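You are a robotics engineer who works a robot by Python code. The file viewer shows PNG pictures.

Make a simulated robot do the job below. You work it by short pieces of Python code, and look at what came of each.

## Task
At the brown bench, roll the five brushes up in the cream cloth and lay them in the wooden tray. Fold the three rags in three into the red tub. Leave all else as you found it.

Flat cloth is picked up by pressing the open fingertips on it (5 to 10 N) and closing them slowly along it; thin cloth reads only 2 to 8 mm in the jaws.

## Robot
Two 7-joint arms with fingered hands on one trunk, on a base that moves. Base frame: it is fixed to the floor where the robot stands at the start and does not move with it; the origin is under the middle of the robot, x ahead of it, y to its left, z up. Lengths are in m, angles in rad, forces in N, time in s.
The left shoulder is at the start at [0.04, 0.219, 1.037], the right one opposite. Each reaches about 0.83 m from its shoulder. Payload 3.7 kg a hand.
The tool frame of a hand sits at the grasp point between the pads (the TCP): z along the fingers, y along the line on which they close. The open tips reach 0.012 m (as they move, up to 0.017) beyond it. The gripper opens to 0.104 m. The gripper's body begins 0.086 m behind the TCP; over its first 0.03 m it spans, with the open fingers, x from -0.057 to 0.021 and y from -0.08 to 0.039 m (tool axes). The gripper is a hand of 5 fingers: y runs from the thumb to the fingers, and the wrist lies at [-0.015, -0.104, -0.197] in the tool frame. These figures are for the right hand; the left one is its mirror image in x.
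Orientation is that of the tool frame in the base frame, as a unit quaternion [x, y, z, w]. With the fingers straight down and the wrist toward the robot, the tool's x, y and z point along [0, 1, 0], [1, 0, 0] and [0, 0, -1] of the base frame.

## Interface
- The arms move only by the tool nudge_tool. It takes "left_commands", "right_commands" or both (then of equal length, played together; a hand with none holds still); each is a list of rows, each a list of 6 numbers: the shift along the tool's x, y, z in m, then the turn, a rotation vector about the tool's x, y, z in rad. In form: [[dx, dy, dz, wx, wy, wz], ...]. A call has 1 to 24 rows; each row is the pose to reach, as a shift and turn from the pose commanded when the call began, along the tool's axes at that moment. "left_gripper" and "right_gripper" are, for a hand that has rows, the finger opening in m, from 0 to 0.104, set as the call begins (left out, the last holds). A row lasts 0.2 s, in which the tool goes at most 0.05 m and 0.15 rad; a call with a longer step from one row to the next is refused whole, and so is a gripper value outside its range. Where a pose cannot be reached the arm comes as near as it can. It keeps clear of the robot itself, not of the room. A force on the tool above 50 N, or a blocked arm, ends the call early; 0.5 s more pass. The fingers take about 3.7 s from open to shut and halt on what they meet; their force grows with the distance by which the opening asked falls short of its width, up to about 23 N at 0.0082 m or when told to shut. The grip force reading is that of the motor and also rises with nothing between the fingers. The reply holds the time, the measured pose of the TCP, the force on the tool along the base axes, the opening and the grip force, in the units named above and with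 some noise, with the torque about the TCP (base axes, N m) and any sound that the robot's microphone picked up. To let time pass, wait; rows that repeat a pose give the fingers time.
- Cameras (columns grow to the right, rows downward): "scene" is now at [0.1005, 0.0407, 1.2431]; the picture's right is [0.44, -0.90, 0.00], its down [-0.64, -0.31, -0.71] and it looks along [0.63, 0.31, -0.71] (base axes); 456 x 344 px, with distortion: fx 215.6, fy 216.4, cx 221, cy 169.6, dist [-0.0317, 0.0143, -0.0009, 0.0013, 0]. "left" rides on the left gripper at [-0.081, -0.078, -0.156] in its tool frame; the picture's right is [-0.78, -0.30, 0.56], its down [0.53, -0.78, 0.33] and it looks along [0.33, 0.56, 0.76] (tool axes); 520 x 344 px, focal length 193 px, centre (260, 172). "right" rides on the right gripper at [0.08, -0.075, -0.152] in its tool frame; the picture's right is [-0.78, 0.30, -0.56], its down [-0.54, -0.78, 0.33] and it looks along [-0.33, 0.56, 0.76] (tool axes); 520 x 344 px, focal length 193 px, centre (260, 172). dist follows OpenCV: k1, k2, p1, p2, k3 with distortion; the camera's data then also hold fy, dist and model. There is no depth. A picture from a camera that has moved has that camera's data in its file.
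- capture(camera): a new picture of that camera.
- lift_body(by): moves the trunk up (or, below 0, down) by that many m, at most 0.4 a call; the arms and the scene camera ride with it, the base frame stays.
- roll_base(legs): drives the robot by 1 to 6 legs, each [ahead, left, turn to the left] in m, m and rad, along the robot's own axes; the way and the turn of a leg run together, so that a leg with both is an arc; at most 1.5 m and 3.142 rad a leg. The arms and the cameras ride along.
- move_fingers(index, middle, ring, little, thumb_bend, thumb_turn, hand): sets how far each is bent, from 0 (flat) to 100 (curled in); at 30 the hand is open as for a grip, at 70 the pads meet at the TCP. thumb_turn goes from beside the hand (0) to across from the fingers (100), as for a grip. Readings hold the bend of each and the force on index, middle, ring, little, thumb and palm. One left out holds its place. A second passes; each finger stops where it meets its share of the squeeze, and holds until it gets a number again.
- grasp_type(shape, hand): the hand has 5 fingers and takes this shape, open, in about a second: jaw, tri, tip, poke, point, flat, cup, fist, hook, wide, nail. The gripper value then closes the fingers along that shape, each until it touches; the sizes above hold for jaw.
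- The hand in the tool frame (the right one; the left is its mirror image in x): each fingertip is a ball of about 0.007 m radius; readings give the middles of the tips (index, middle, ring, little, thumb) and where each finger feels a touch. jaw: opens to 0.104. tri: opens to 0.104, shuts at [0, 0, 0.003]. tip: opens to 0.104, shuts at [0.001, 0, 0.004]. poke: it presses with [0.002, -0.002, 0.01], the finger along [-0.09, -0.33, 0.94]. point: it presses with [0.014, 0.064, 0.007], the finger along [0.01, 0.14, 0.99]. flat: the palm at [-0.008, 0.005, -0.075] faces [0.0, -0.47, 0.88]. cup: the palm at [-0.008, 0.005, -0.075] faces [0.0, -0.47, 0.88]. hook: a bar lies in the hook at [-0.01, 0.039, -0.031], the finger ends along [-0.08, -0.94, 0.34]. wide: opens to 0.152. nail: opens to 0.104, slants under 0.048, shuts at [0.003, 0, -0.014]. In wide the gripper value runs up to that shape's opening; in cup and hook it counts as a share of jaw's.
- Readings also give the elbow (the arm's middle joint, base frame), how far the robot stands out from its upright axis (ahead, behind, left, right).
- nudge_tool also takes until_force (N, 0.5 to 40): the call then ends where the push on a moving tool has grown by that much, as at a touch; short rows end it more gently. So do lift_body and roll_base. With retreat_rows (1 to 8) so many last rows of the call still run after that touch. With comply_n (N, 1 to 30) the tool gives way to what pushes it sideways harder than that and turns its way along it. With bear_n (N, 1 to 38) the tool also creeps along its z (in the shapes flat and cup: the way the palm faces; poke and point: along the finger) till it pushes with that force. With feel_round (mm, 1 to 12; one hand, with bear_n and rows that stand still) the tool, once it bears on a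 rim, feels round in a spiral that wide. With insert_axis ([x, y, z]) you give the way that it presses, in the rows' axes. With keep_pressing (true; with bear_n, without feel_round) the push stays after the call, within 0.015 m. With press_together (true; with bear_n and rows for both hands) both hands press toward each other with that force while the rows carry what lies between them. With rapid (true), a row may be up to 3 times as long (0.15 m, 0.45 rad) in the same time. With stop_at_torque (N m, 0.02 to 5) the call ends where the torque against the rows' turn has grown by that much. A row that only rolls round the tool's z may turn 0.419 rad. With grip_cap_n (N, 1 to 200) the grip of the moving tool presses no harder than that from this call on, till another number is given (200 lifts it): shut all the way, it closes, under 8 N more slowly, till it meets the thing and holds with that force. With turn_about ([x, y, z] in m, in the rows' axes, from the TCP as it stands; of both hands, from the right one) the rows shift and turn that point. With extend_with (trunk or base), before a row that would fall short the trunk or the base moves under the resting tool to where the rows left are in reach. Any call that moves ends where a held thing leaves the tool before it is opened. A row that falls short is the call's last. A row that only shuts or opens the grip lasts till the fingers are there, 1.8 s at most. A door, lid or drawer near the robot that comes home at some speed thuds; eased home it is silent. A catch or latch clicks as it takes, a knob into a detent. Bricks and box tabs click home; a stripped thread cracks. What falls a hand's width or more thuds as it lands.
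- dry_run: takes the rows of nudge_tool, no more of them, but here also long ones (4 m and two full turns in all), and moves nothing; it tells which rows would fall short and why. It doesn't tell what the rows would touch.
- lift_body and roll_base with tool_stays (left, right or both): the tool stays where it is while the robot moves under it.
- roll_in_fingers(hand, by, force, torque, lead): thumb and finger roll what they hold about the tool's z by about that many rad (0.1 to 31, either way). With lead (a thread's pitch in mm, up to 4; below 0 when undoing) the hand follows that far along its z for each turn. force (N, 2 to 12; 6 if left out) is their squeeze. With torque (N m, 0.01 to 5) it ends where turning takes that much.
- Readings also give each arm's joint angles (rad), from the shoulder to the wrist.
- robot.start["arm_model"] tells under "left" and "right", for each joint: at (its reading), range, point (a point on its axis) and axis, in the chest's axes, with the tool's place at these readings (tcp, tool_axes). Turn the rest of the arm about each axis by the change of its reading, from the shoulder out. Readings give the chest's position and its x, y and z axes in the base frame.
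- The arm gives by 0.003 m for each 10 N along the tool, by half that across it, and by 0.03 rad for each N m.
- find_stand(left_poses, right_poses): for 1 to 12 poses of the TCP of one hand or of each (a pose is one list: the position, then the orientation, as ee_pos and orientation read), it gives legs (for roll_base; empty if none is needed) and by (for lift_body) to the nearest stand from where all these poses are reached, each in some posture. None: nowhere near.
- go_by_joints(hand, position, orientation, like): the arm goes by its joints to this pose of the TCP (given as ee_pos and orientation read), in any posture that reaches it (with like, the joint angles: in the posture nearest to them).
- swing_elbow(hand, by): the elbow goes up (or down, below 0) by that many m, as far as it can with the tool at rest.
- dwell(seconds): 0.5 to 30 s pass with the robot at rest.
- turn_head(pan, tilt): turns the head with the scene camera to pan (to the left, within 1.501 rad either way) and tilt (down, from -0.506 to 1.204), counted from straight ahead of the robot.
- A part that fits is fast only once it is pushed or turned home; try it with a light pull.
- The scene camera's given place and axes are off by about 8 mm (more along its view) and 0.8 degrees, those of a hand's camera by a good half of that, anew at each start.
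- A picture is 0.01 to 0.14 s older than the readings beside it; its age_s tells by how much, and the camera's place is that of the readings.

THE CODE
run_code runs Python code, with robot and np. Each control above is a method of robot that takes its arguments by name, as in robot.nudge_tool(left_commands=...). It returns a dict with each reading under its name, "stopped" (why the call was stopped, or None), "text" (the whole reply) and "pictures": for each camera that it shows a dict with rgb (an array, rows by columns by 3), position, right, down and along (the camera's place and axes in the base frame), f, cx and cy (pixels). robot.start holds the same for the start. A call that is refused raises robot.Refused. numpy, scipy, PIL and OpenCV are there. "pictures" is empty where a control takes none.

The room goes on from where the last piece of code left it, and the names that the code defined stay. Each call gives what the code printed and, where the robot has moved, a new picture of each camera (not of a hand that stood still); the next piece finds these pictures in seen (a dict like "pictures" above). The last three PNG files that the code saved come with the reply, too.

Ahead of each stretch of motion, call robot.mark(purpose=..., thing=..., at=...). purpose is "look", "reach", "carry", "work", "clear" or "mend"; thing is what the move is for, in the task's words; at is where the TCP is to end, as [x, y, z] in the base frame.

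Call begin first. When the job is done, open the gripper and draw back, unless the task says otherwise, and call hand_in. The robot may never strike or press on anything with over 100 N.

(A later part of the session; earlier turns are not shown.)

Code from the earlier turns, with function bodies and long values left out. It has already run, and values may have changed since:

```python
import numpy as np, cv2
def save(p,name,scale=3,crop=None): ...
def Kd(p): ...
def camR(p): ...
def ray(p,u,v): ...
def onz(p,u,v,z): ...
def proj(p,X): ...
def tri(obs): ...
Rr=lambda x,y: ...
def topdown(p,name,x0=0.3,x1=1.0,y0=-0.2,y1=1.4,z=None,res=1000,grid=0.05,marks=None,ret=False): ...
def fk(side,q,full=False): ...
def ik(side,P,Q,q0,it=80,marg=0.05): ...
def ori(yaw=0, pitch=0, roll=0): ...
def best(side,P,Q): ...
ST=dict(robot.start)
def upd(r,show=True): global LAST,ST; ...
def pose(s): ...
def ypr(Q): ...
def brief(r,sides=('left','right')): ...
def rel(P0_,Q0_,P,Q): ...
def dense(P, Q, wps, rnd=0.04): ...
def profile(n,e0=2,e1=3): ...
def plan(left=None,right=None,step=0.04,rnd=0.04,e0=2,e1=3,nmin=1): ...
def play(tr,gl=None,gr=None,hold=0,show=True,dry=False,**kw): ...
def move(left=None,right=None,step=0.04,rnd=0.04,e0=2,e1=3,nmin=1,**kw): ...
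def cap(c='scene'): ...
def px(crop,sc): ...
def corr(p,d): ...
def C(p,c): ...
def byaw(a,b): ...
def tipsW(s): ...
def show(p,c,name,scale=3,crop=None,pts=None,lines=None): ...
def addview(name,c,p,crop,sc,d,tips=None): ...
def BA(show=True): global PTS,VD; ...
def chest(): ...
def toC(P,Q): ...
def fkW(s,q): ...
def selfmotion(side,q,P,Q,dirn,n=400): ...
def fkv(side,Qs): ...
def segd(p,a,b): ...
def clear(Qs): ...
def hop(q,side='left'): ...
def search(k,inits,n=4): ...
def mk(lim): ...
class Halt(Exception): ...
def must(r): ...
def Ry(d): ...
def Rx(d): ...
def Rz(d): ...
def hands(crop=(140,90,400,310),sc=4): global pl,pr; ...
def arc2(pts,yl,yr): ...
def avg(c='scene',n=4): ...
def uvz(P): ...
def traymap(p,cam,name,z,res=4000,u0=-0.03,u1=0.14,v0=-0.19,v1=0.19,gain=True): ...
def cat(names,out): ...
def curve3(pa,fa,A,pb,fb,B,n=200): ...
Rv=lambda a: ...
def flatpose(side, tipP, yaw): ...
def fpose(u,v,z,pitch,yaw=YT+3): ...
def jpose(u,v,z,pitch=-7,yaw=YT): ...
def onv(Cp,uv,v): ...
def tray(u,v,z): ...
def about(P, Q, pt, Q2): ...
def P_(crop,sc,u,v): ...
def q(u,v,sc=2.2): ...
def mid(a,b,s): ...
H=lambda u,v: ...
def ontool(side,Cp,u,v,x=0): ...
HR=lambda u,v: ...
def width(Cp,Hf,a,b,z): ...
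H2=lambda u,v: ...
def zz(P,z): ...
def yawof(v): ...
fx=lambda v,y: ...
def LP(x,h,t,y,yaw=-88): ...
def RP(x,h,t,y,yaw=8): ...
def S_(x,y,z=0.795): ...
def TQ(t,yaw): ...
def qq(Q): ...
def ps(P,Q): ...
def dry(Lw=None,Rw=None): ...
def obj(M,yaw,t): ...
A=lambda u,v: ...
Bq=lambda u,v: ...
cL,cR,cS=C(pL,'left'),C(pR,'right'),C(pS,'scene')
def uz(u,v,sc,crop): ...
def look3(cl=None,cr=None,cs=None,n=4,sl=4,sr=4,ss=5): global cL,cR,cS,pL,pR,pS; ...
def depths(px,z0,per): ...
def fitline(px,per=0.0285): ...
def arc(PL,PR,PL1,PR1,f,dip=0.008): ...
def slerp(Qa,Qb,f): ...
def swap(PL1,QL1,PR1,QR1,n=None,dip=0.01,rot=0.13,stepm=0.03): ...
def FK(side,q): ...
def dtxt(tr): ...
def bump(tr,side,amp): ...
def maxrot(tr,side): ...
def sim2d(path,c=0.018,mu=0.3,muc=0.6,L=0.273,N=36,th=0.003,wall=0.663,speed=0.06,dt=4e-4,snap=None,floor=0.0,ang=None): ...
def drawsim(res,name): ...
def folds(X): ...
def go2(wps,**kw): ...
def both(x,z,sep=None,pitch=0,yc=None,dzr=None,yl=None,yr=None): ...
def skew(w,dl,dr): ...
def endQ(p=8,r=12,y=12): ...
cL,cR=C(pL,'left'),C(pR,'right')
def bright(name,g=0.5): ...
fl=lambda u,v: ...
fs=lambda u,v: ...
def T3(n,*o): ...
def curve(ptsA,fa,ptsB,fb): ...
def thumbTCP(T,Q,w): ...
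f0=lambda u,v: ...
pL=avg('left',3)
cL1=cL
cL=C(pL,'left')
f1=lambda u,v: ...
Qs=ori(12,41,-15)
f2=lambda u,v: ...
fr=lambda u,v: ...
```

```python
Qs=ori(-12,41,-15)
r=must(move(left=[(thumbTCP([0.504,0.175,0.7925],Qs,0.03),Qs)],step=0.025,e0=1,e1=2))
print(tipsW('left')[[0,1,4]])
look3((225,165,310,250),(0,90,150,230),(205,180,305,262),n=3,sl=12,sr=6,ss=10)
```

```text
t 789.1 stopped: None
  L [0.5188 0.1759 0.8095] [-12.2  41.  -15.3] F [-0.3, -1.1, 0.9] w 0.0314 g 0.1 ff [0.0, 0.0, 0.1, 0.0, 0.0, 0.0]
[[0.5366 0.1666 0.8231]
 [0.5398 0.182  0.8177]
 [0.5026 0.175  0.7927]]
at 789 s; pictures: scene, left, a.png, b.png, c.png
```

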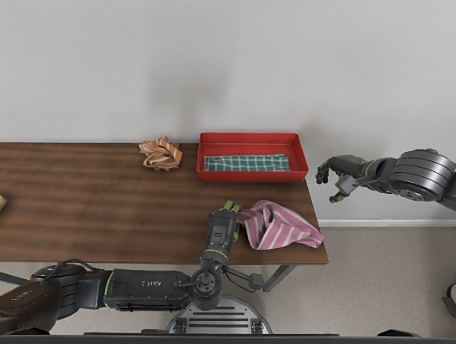

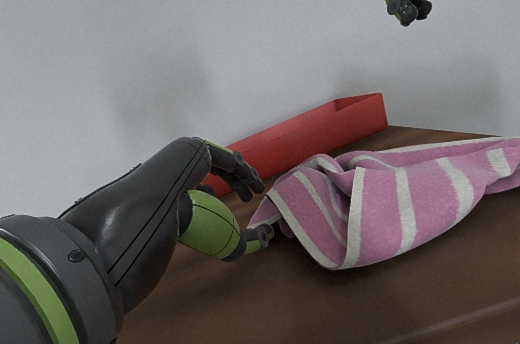

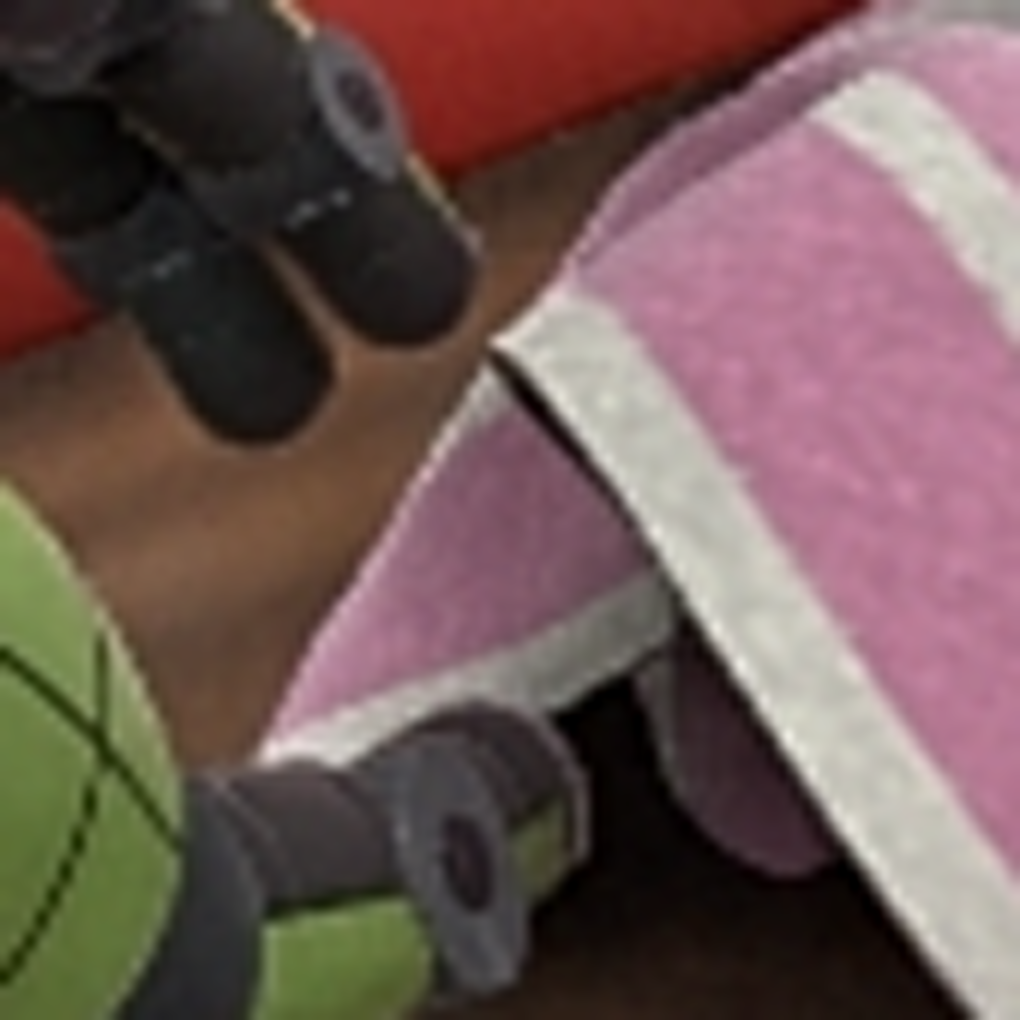

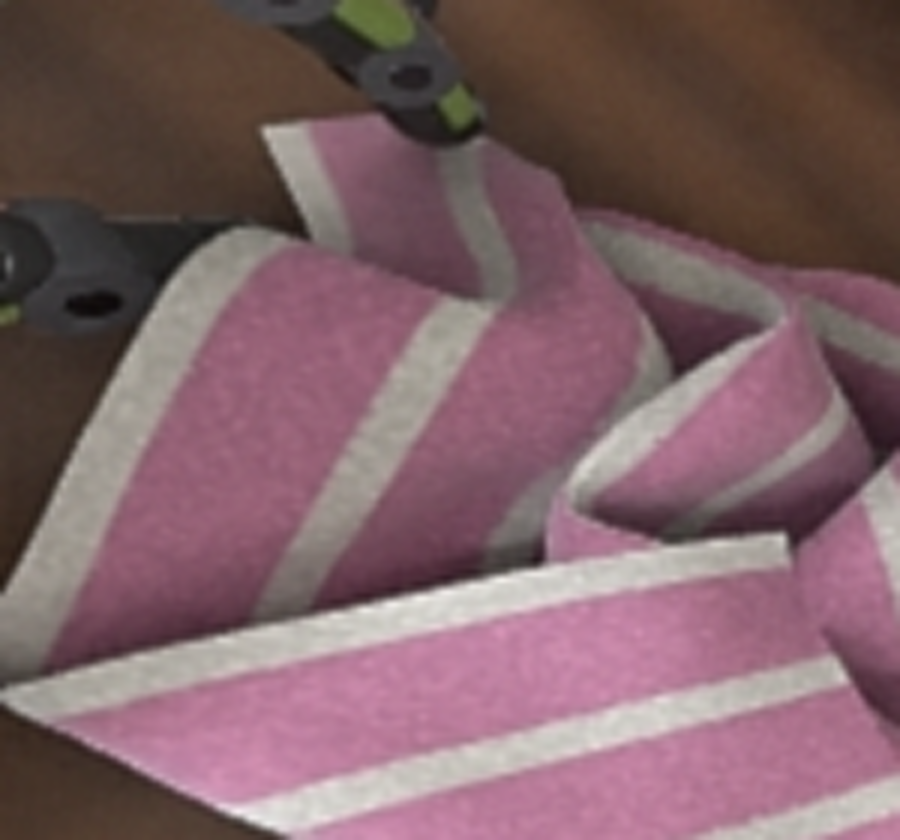

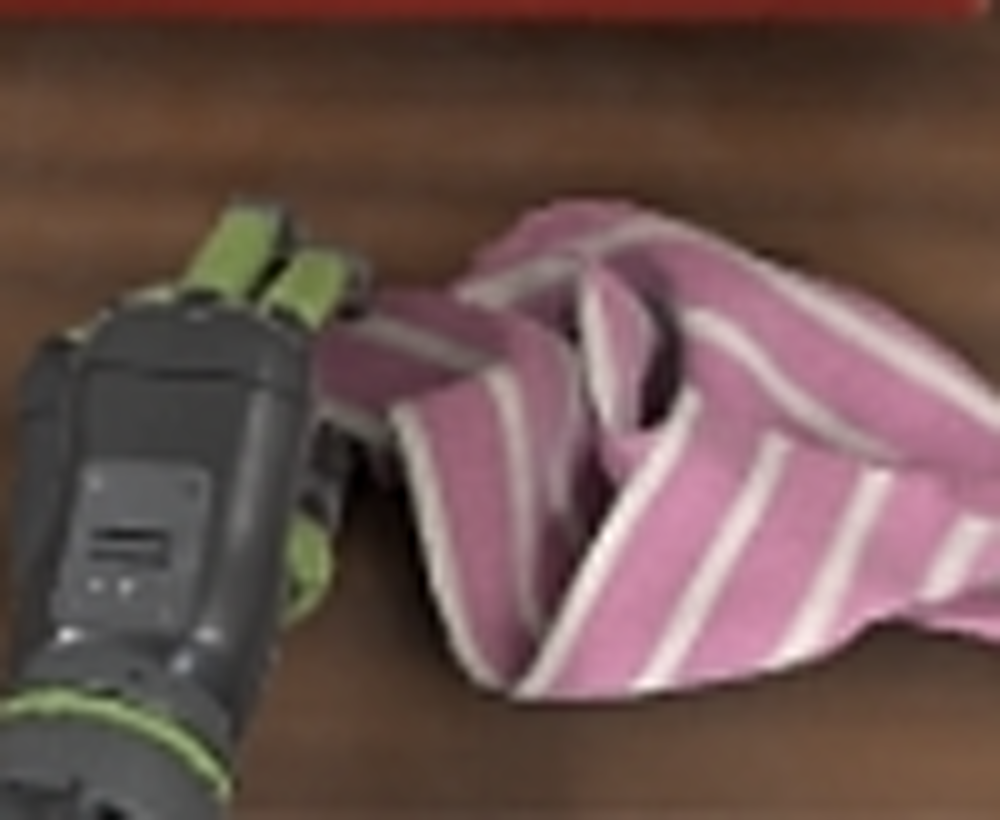

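```python
Qh=ori(-72,40);Hg=np.array([0.4815,0.139,0.813])
W=[(thumbTCP([0.488,0.188,0.797],Qs,0.03),Qs),(np.array([0.485,0.195,0.845]),ori(-40,40,-8)),(Hg-Qh[:,2]*0.045,Qh)]
print(dry(Lw=W+[(Hg,Qh)]))
robot.mark(purpose='mend',thing='pink rag',at=[float(x) for x in Hg])
r=must(move(left=W,step=0.035,rnd=0.02,e0=1,e1=3))
look3((200,140,380,300),(0,90,150,230),(205,180,305,262),n=3,sl=6,sr=6,ss=10)
```

```text
every row is in reach
t 792.1 stopped: None
  L [0.4731 0.167  0.8473] [-72.1  39.9   0.1] F [-0.7, -0.7, 0.7] w 0.0314 g 0.0 ff [0.0, 0.1, 0.1, 0.0, 0.1, 0.0]
at 792 s; pictures: scene, left, a.png, b.png, c.png
```

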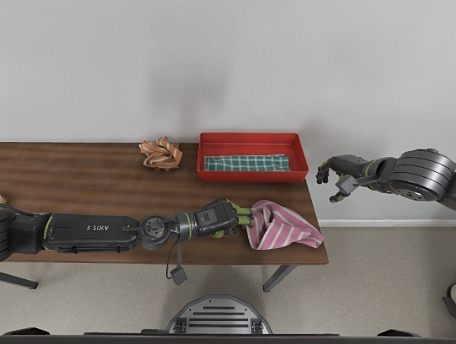

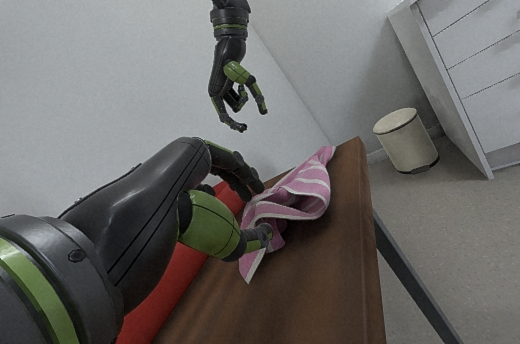

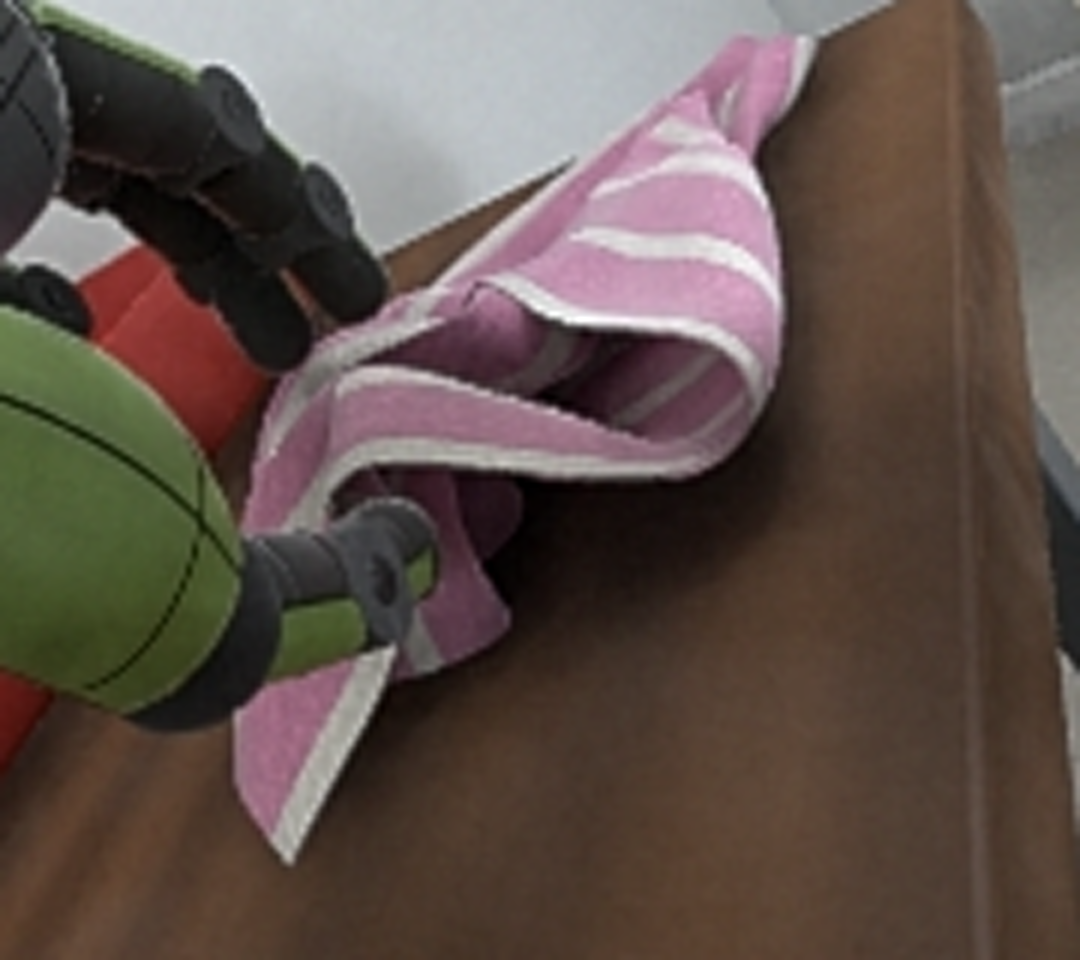

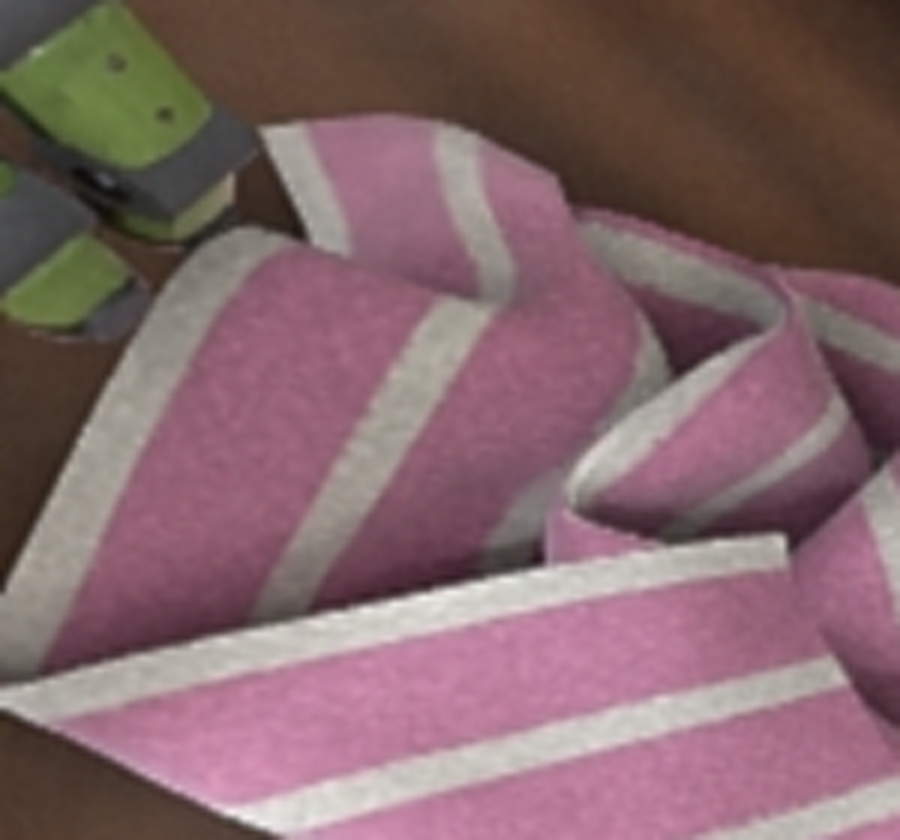

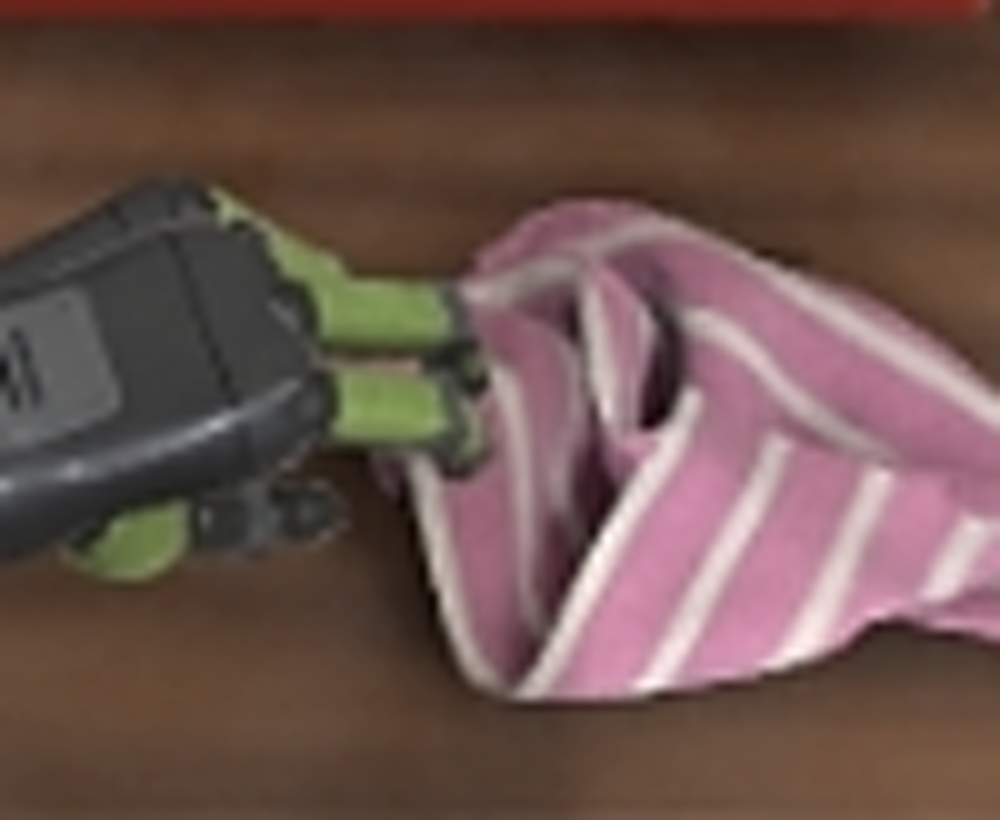

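```python
fl=lambda u,v:(cL,*uz(u,v,6,(200,140)));fr=lambda u,v:(cR,*uz(u,v,6,(0,90)));fs=lambda u,v:(cS,*uz(u,v,10,(205,180)))
curve([(235,228),(170,285),(110,380),(50,500),(0,590)],fr,[(335,500),(360,472),(400,465),(470,472),(550,480),(630,482),(700,475)],fl)
print('stripe 2');curve([(470,305),(400,390),(345,490)],fr,[(345,380),(380,372),(450,380),(550,405),(650,440)],fl)
T3('P1',fl(290,863),fr(260,128));T3('P3',fl(478,283),fr(783,536))
```

```text
(235, 228) [0.4976 0.1578 0.8266] 0.0014 0.0
   (170, 285) [0.4862 0.1547 0.8278] 0.0 1.32
   (110, 380) [0.4719 0.1511 0.8184] 0.0 2.99
   (50, 500) [0.4553 0.1462 0.8052] 0.0001 4.56
   (0, 590) [0.4423 0.1418 0.7973] 0.0 5.82
stripe 2
   (470, 305) [0.5077 0.1262 0.8327] 0.0022 0.0
   (400, 390) [0.4933 0.1241 0.8271] 0.0 1.34
   (345, 490) [0.4785 0.121  0.8127] 0.0 2.56
P1 [0.525  0.1977 0.7837] [0.0003, 0.0003]
P3 [0.5108 0.0674 0.8136] [0.0044, 0.0044]
at 792 s; pictures: none, as the robot has not moved
```

```python
Qh=ori(-76,42,12)
T1=np.array([0.4735,0.141,0.8015])
robot.mark(purpose='reach',thing='pink rag',at=[float(x) for x in thumbTCP(T1,Qh,0.0)])
r=must(move(left=[(thumbTCP(T1+[-0.006,0.027,0.002],Qh,0.03),Qh),(thumbTCP(T1,Qh,0.03),Qh)],step=0.018,rnd=0.012,e0=1,e1=2,show=False))
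pL=cap('left');show(pL,'left','a.png',8,(210,150,330,280))
def closerows(w,n=7): return [[0,-min(w/2*(i+1)/(n-2),w/2)*0.8,0,0,0,0] for i in range(n)]
r=upd(robot.nudge_tool(left_commands=closerows(0.03,8),left_gripper=0.0,grip_cap_n=10))
pL=avg('left',2);show(pL,'left','b.png',8,(210,150,330,280));cat(['a.png','b.png'],'a.png')
pR=avg('right',2);show(pR,'right','b.png',6,(0,90,150,230));print(ST['left_touch'])
```

```text
t 796.0 stopped: None
  L [0.4736 0.135  0.8109] [-75.9  42.1  12. ] F [-0.5, -0.9, 0.8] w 0.0 g 9.9 ff [0.1, 0.0, 0.0, 0.0, 0.0, 0.0]
  R [ 0.5446 -0.0495  0.9188] [10.   0.1  0.1] F [0.3, -0.7, 0.5] w 0.0386 g 0.0 ff [0.0, 0.0, 0.0, 0.1, 0.0, 0.0]
[None, None, None, None, [0.0051, -0.0244, 0.0117]]
at 796 s; pictures: scene, left, a.png, b.png
```

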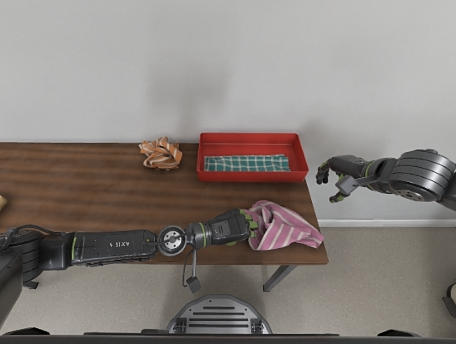

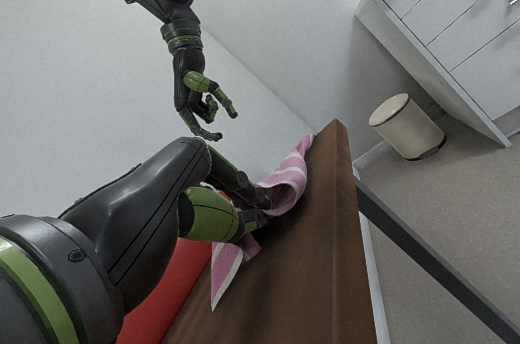

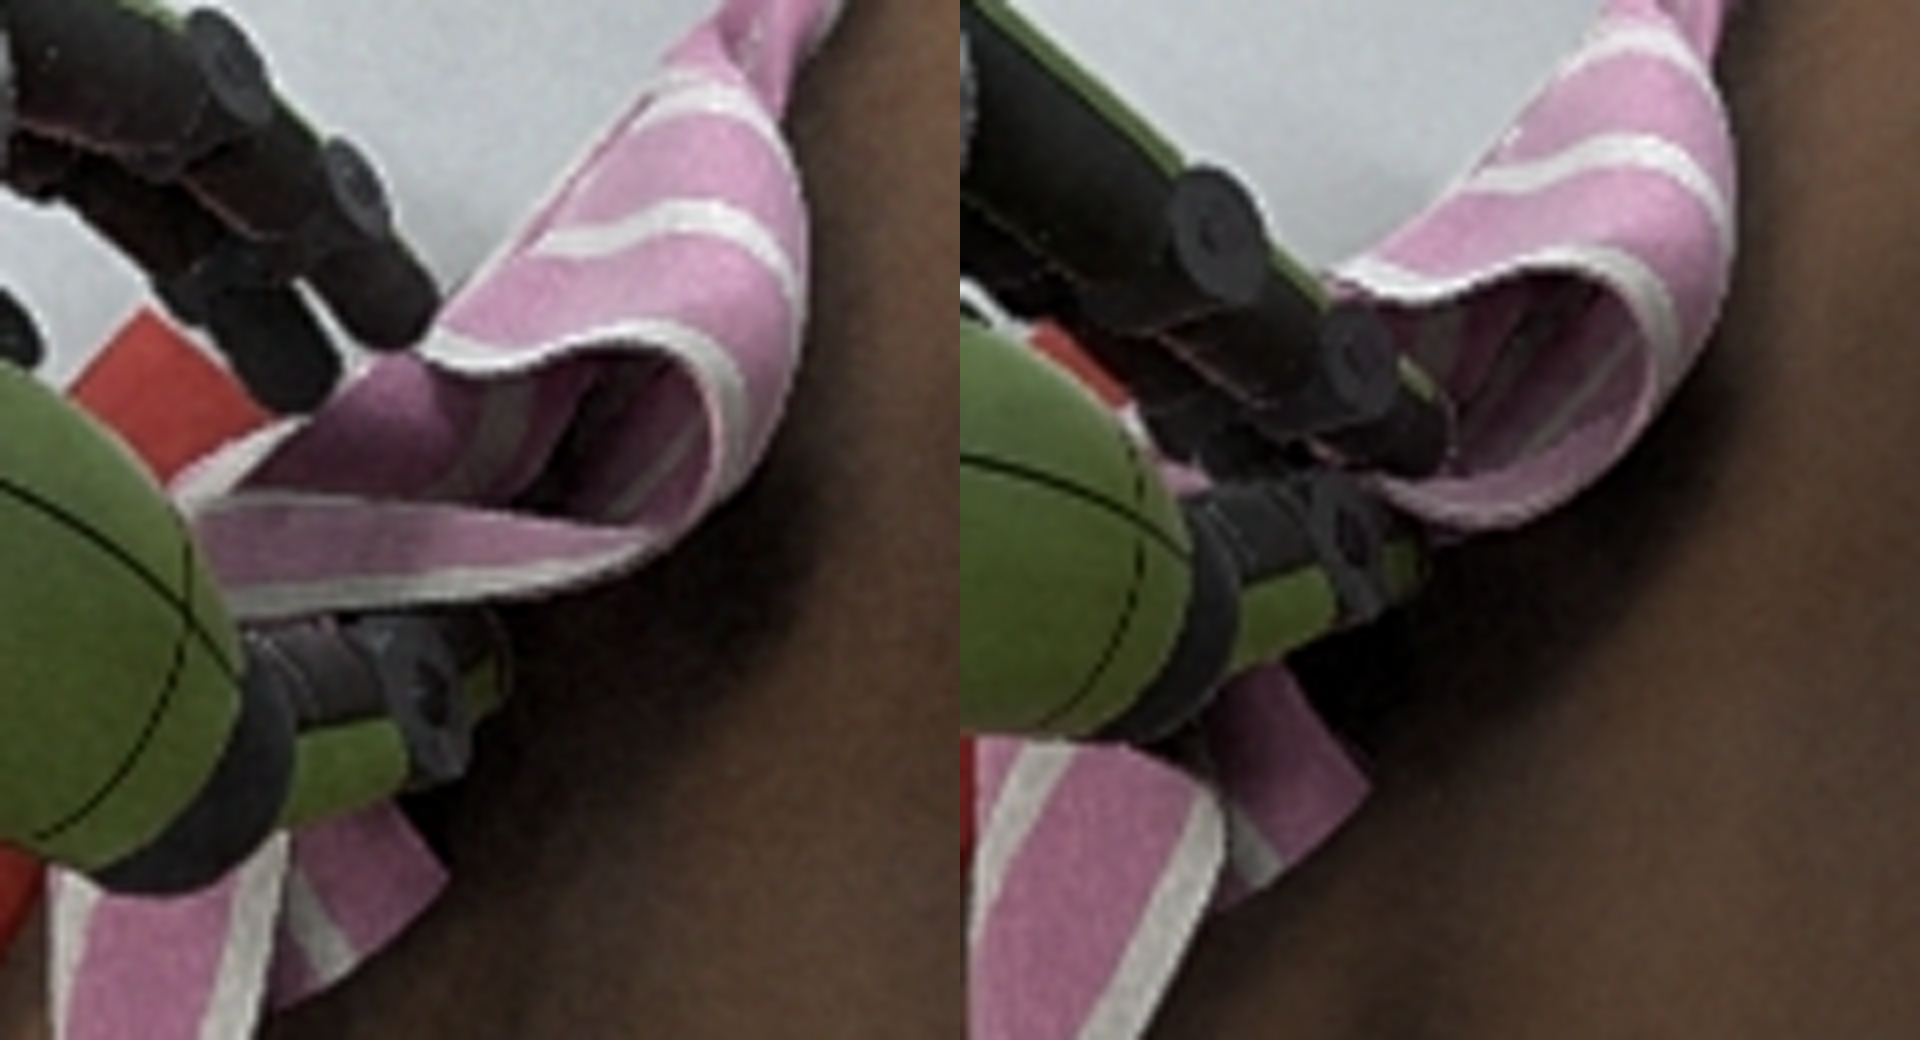

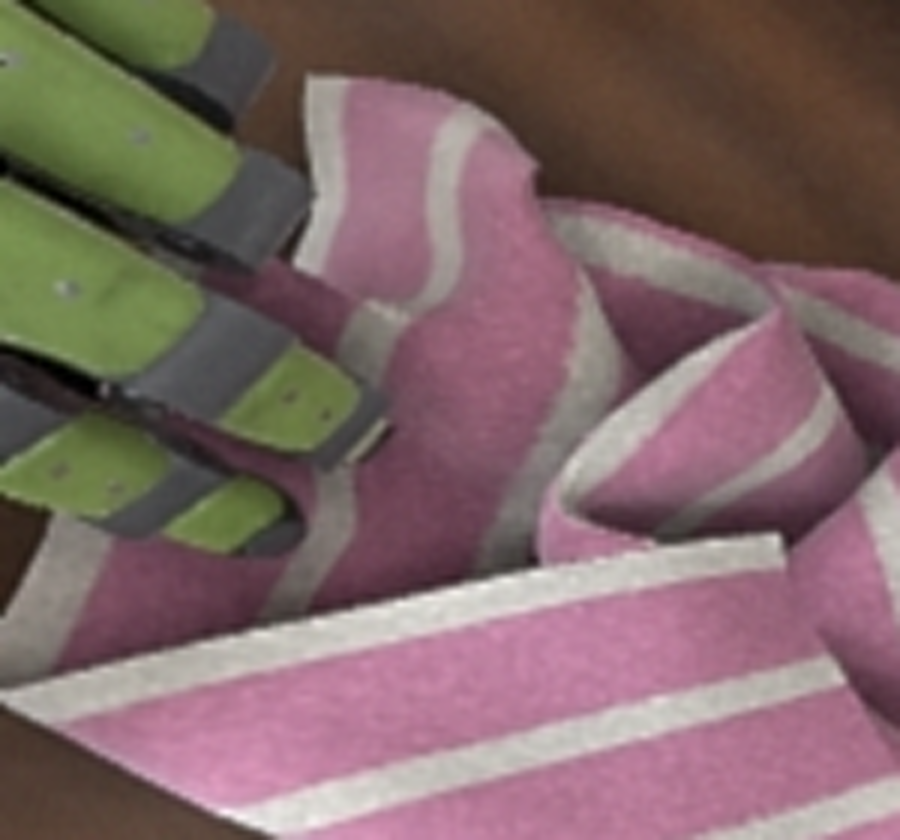

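```python
Lw=[(np.array([0.49,0.17,0.92]),ori(-55,28,6)),(np.array([0.54,0.26,1.14]),ori(-6,5,0))]
Rw=[(np.array([0.55,0.0,0.96]),ori(8,0,40)),(np.array([0.55,0.10,0.975]),ori(5,0,78))]
print(dry(Lw,Rw))
robot.mark(purpose='work',thing='pink rag',at=[0.54,0.26,1.14])
r=must(move(left=Lw,right=Rw,step=0.03,rnd=0.06,e0=2,e1=5,gr=0.042))
print(ST['right_joint angles'],ST['right_elbow'])
```

```text
every row is in reach
t 801.1 stopped: None
  L [0.539  0.2608 1.1401] [-6.2  4.8  0. ] F [-0.1, 0.1, 0.5] w 0.0 g 9.9 ff [0.1, 0.1, 0.1, 0.0, 0.0, 0.0]
  R [0.5504 0.1005 0.9751] [ 4.7 -0.3 78.2] F [1.6, -0.4, 0.1] w 0.041 g 0.0 ff [0.1, 0.1, 0.1, 0.0, 0.0, 0.0]
[0.356, 1.239, -0.82, 2.07, 2.82, -0.257, -0.349] [0.2419, -0.283, 1.0741]
at 801 s; pictures: scene, right, left
```

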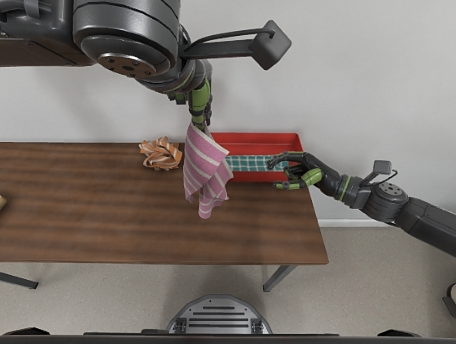

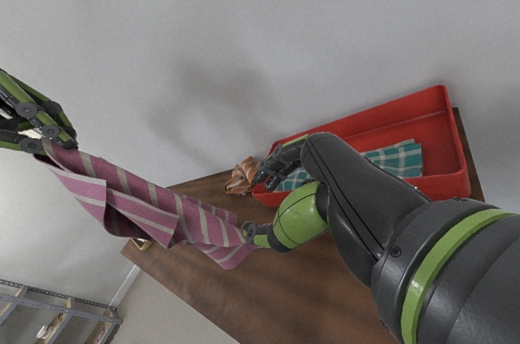

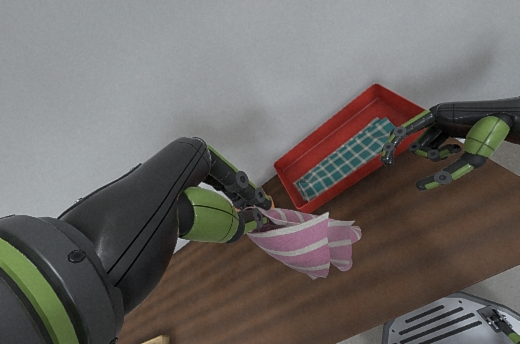

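```python
look3((220,100,470,320),(0,40,330,320),(140,80,290,250),n=1,sl=4,sr=4,ss=7)
```

```text
at 803 s; pictures: a.png, b.png, c.png
```

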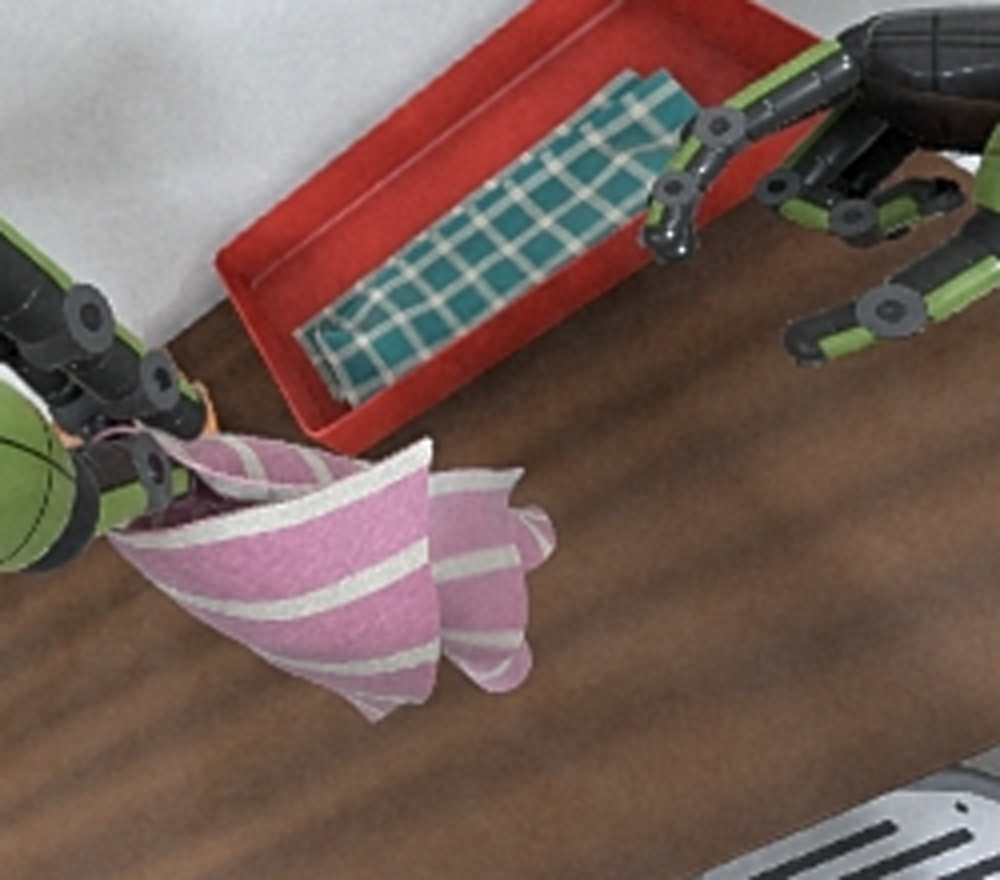

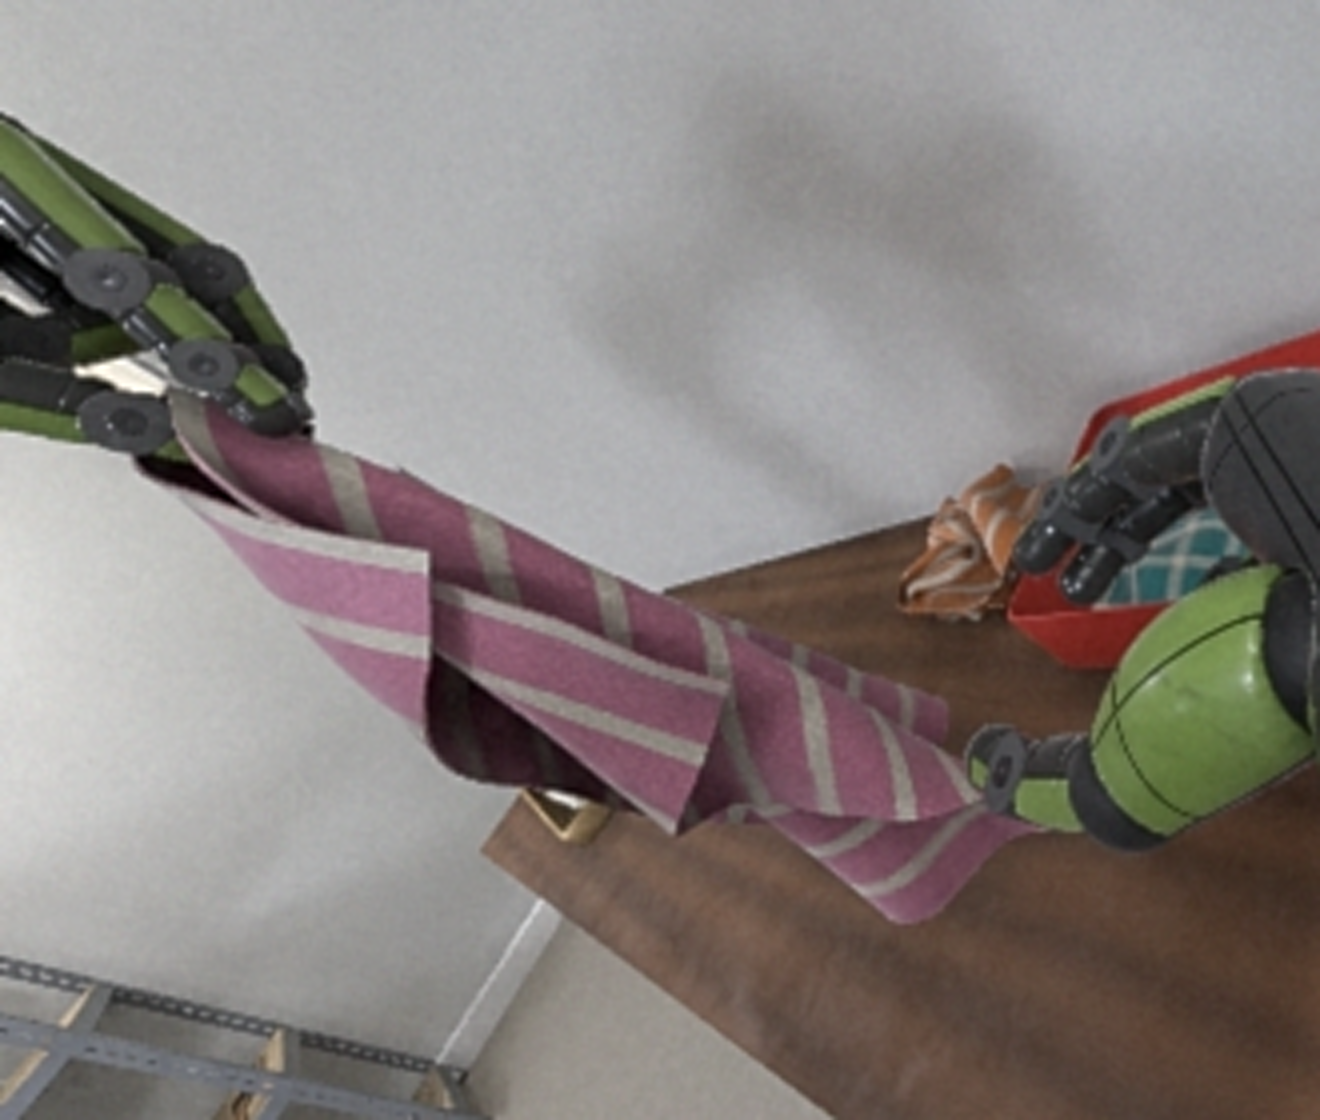

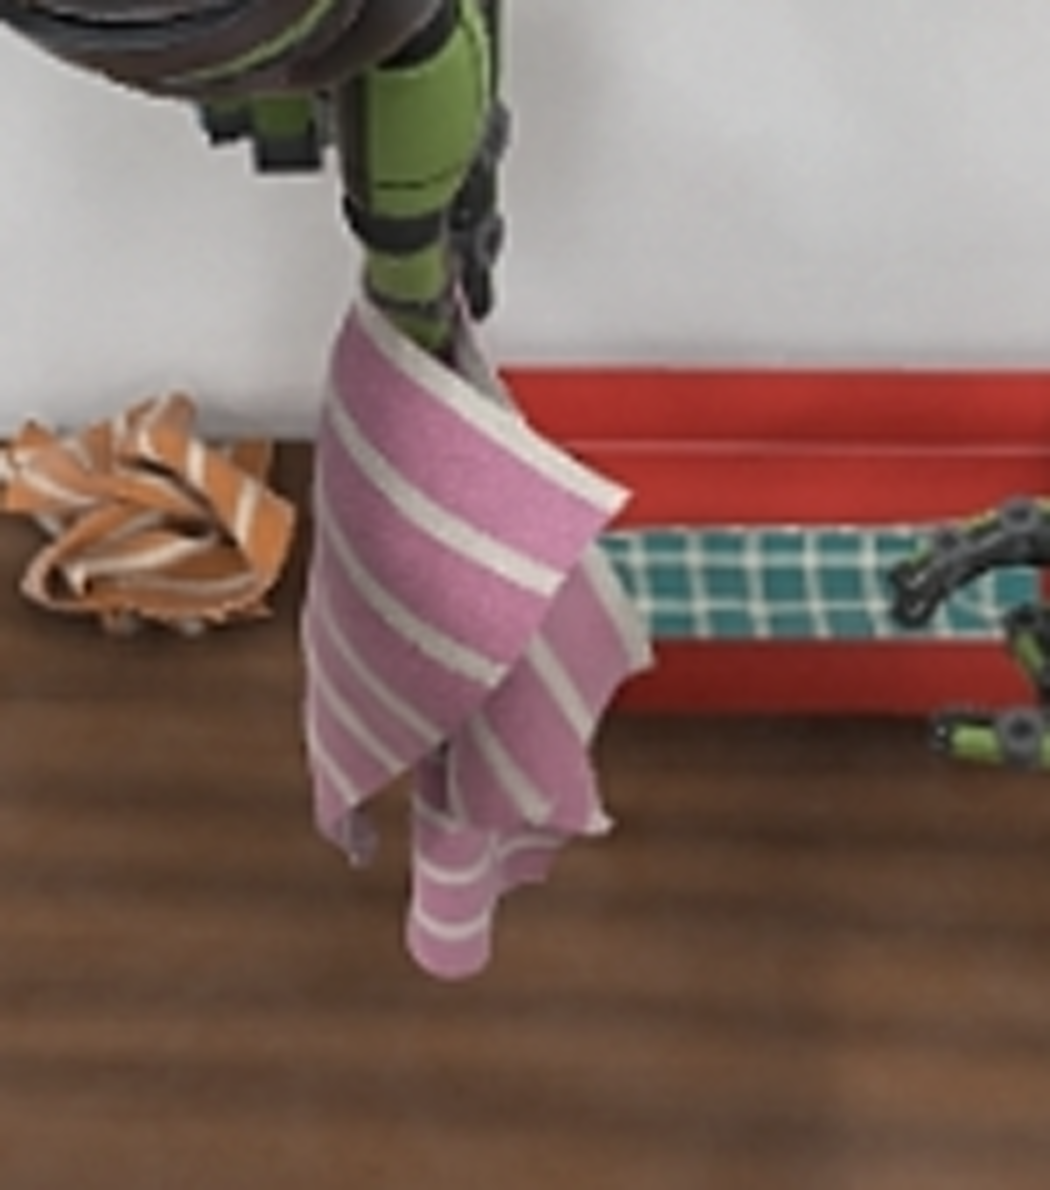

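```python
fl=lambda u,v:(cL,*uz(u,v,4,(220,100)));fr=lambda u,v:(cR,*uz(u,v,4,(0,40)));fs=lambda u,v:(cS,*uz(u,v,7,(140,80)))
T3('P1',fl(430,437),fr(428,551),fs(633,495));T3('P1 s2',fl(428,550),fr(430,648),fs(555,585))
P3=T3('P3',fl(524,467),fr(728,683),fs(653,662));S2=T3('P3 s2',fl(519,555),fr(703,757),fs(587,735))
curve([(680,668),(620,643),(540,612),(470,592)],fr,[(653,662),(632,605),(600,545)],fs)
curve([(680,668),(620,643),(540,612)],fr,[(524,467),(480,470),(432,475)],fl)
print(ST['right_fingertips'])
```

```text
P1 [0.5165 0.2094 1.0918] [0.0025, 0.0011, 0.0028]
P1 s2 [0.4985 0.229  1.076 ] [0.003, 0.0013, 0.0023]
P3 [0.5246 0.2003 1.0081] [0.0028, 0.001, 0.0024]
P3 s2 [0.5053 0.2201 0.9958] [0.0031, 0.0014, 0.002]
   (680, 668) [0.5214 0.2045 1.0226] 0.0 0.5
   (620, 643) [0.5199 0.2091 1.0402] 0.0 1.08
   (540, 612) [0.5176 0.2162 1.0618] 0.0 1.8
   (470, 592) [0.5117 0.2181 1.0772] 0.0024 2.0
   (680, 668) [0.5213 0.1988 1.0244] 0.0009 0.0
   (620, 643) [0.5185 0.2008 1.0418] 0.0 0.29
   (540, 612) [0.5163 0.2076 1.0627] 0.0 1.1
[[0.0087, 0.0277, 0.0037], [-0.0085, 0.0279, 0.0042], [-0.0253, -0.0069, -0.0551], [-0.0357, -0.0086, -0.0629], [0.0001, -0.0292, 0.0023]]
at 803 s; pictures: none, as the robot has not moved
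```

```python
hem=np.array([-0.14,0.26,0.955]);side=np.array([-0.64,0.65,-0.41])
Pp=P3+0.011*hem+0.012*side
Qr=ori(34,0,68);print(Qr.round(2),Pp)
Pg=Pp-Qr[:,2]*0.0035
print(dry(Rw=[(Pg-Qr[:,2]*0.045,Qr),(Pg,Qr),(np.array([0.53,0.16,1.08]),ori(30,0,35)),(np.array([0.54,0.17,1.17]),ori(10,0,-5))]))
robot.mark(purpose='reach',thing='pink rag',at=[float(x) for x in Pg])
r=must(move(right=[(Pg-Qr[:,2]*0.04,Qr),(Pg,Qr)],gr=0.03,step=0.028,rnd=0.02,e0=2,e1=4))
print(ST['right_joint angles'])
look3((290,170,400,280),(190,140,310,270),(190,130,270,210),n=2,sl=9,sr=8,ss=12)
```

```text
[[-0.21  0.83 -0.52]
 [ 0.31  0.56  0.77]
 [ 0.93  0.   -0.37]] [0.5154 0.211  1.0136]
every row is in reach
t 805.5 stopped: None
  R [0.5165 0.2083 1.015 ] [33.8 -0.3 67.8] F [1.2, 0.3, -0.3] w 0.0304 g 0.1 ff [0.0, 0.1, 0.0, 0.0, 0.0, 0.0]
[0.976, 0.967, -1.189, 2.012, 2.175, -0.599, 0.307]
at 806 s; pictures: scene, right, a.png, b.png, c.png
```

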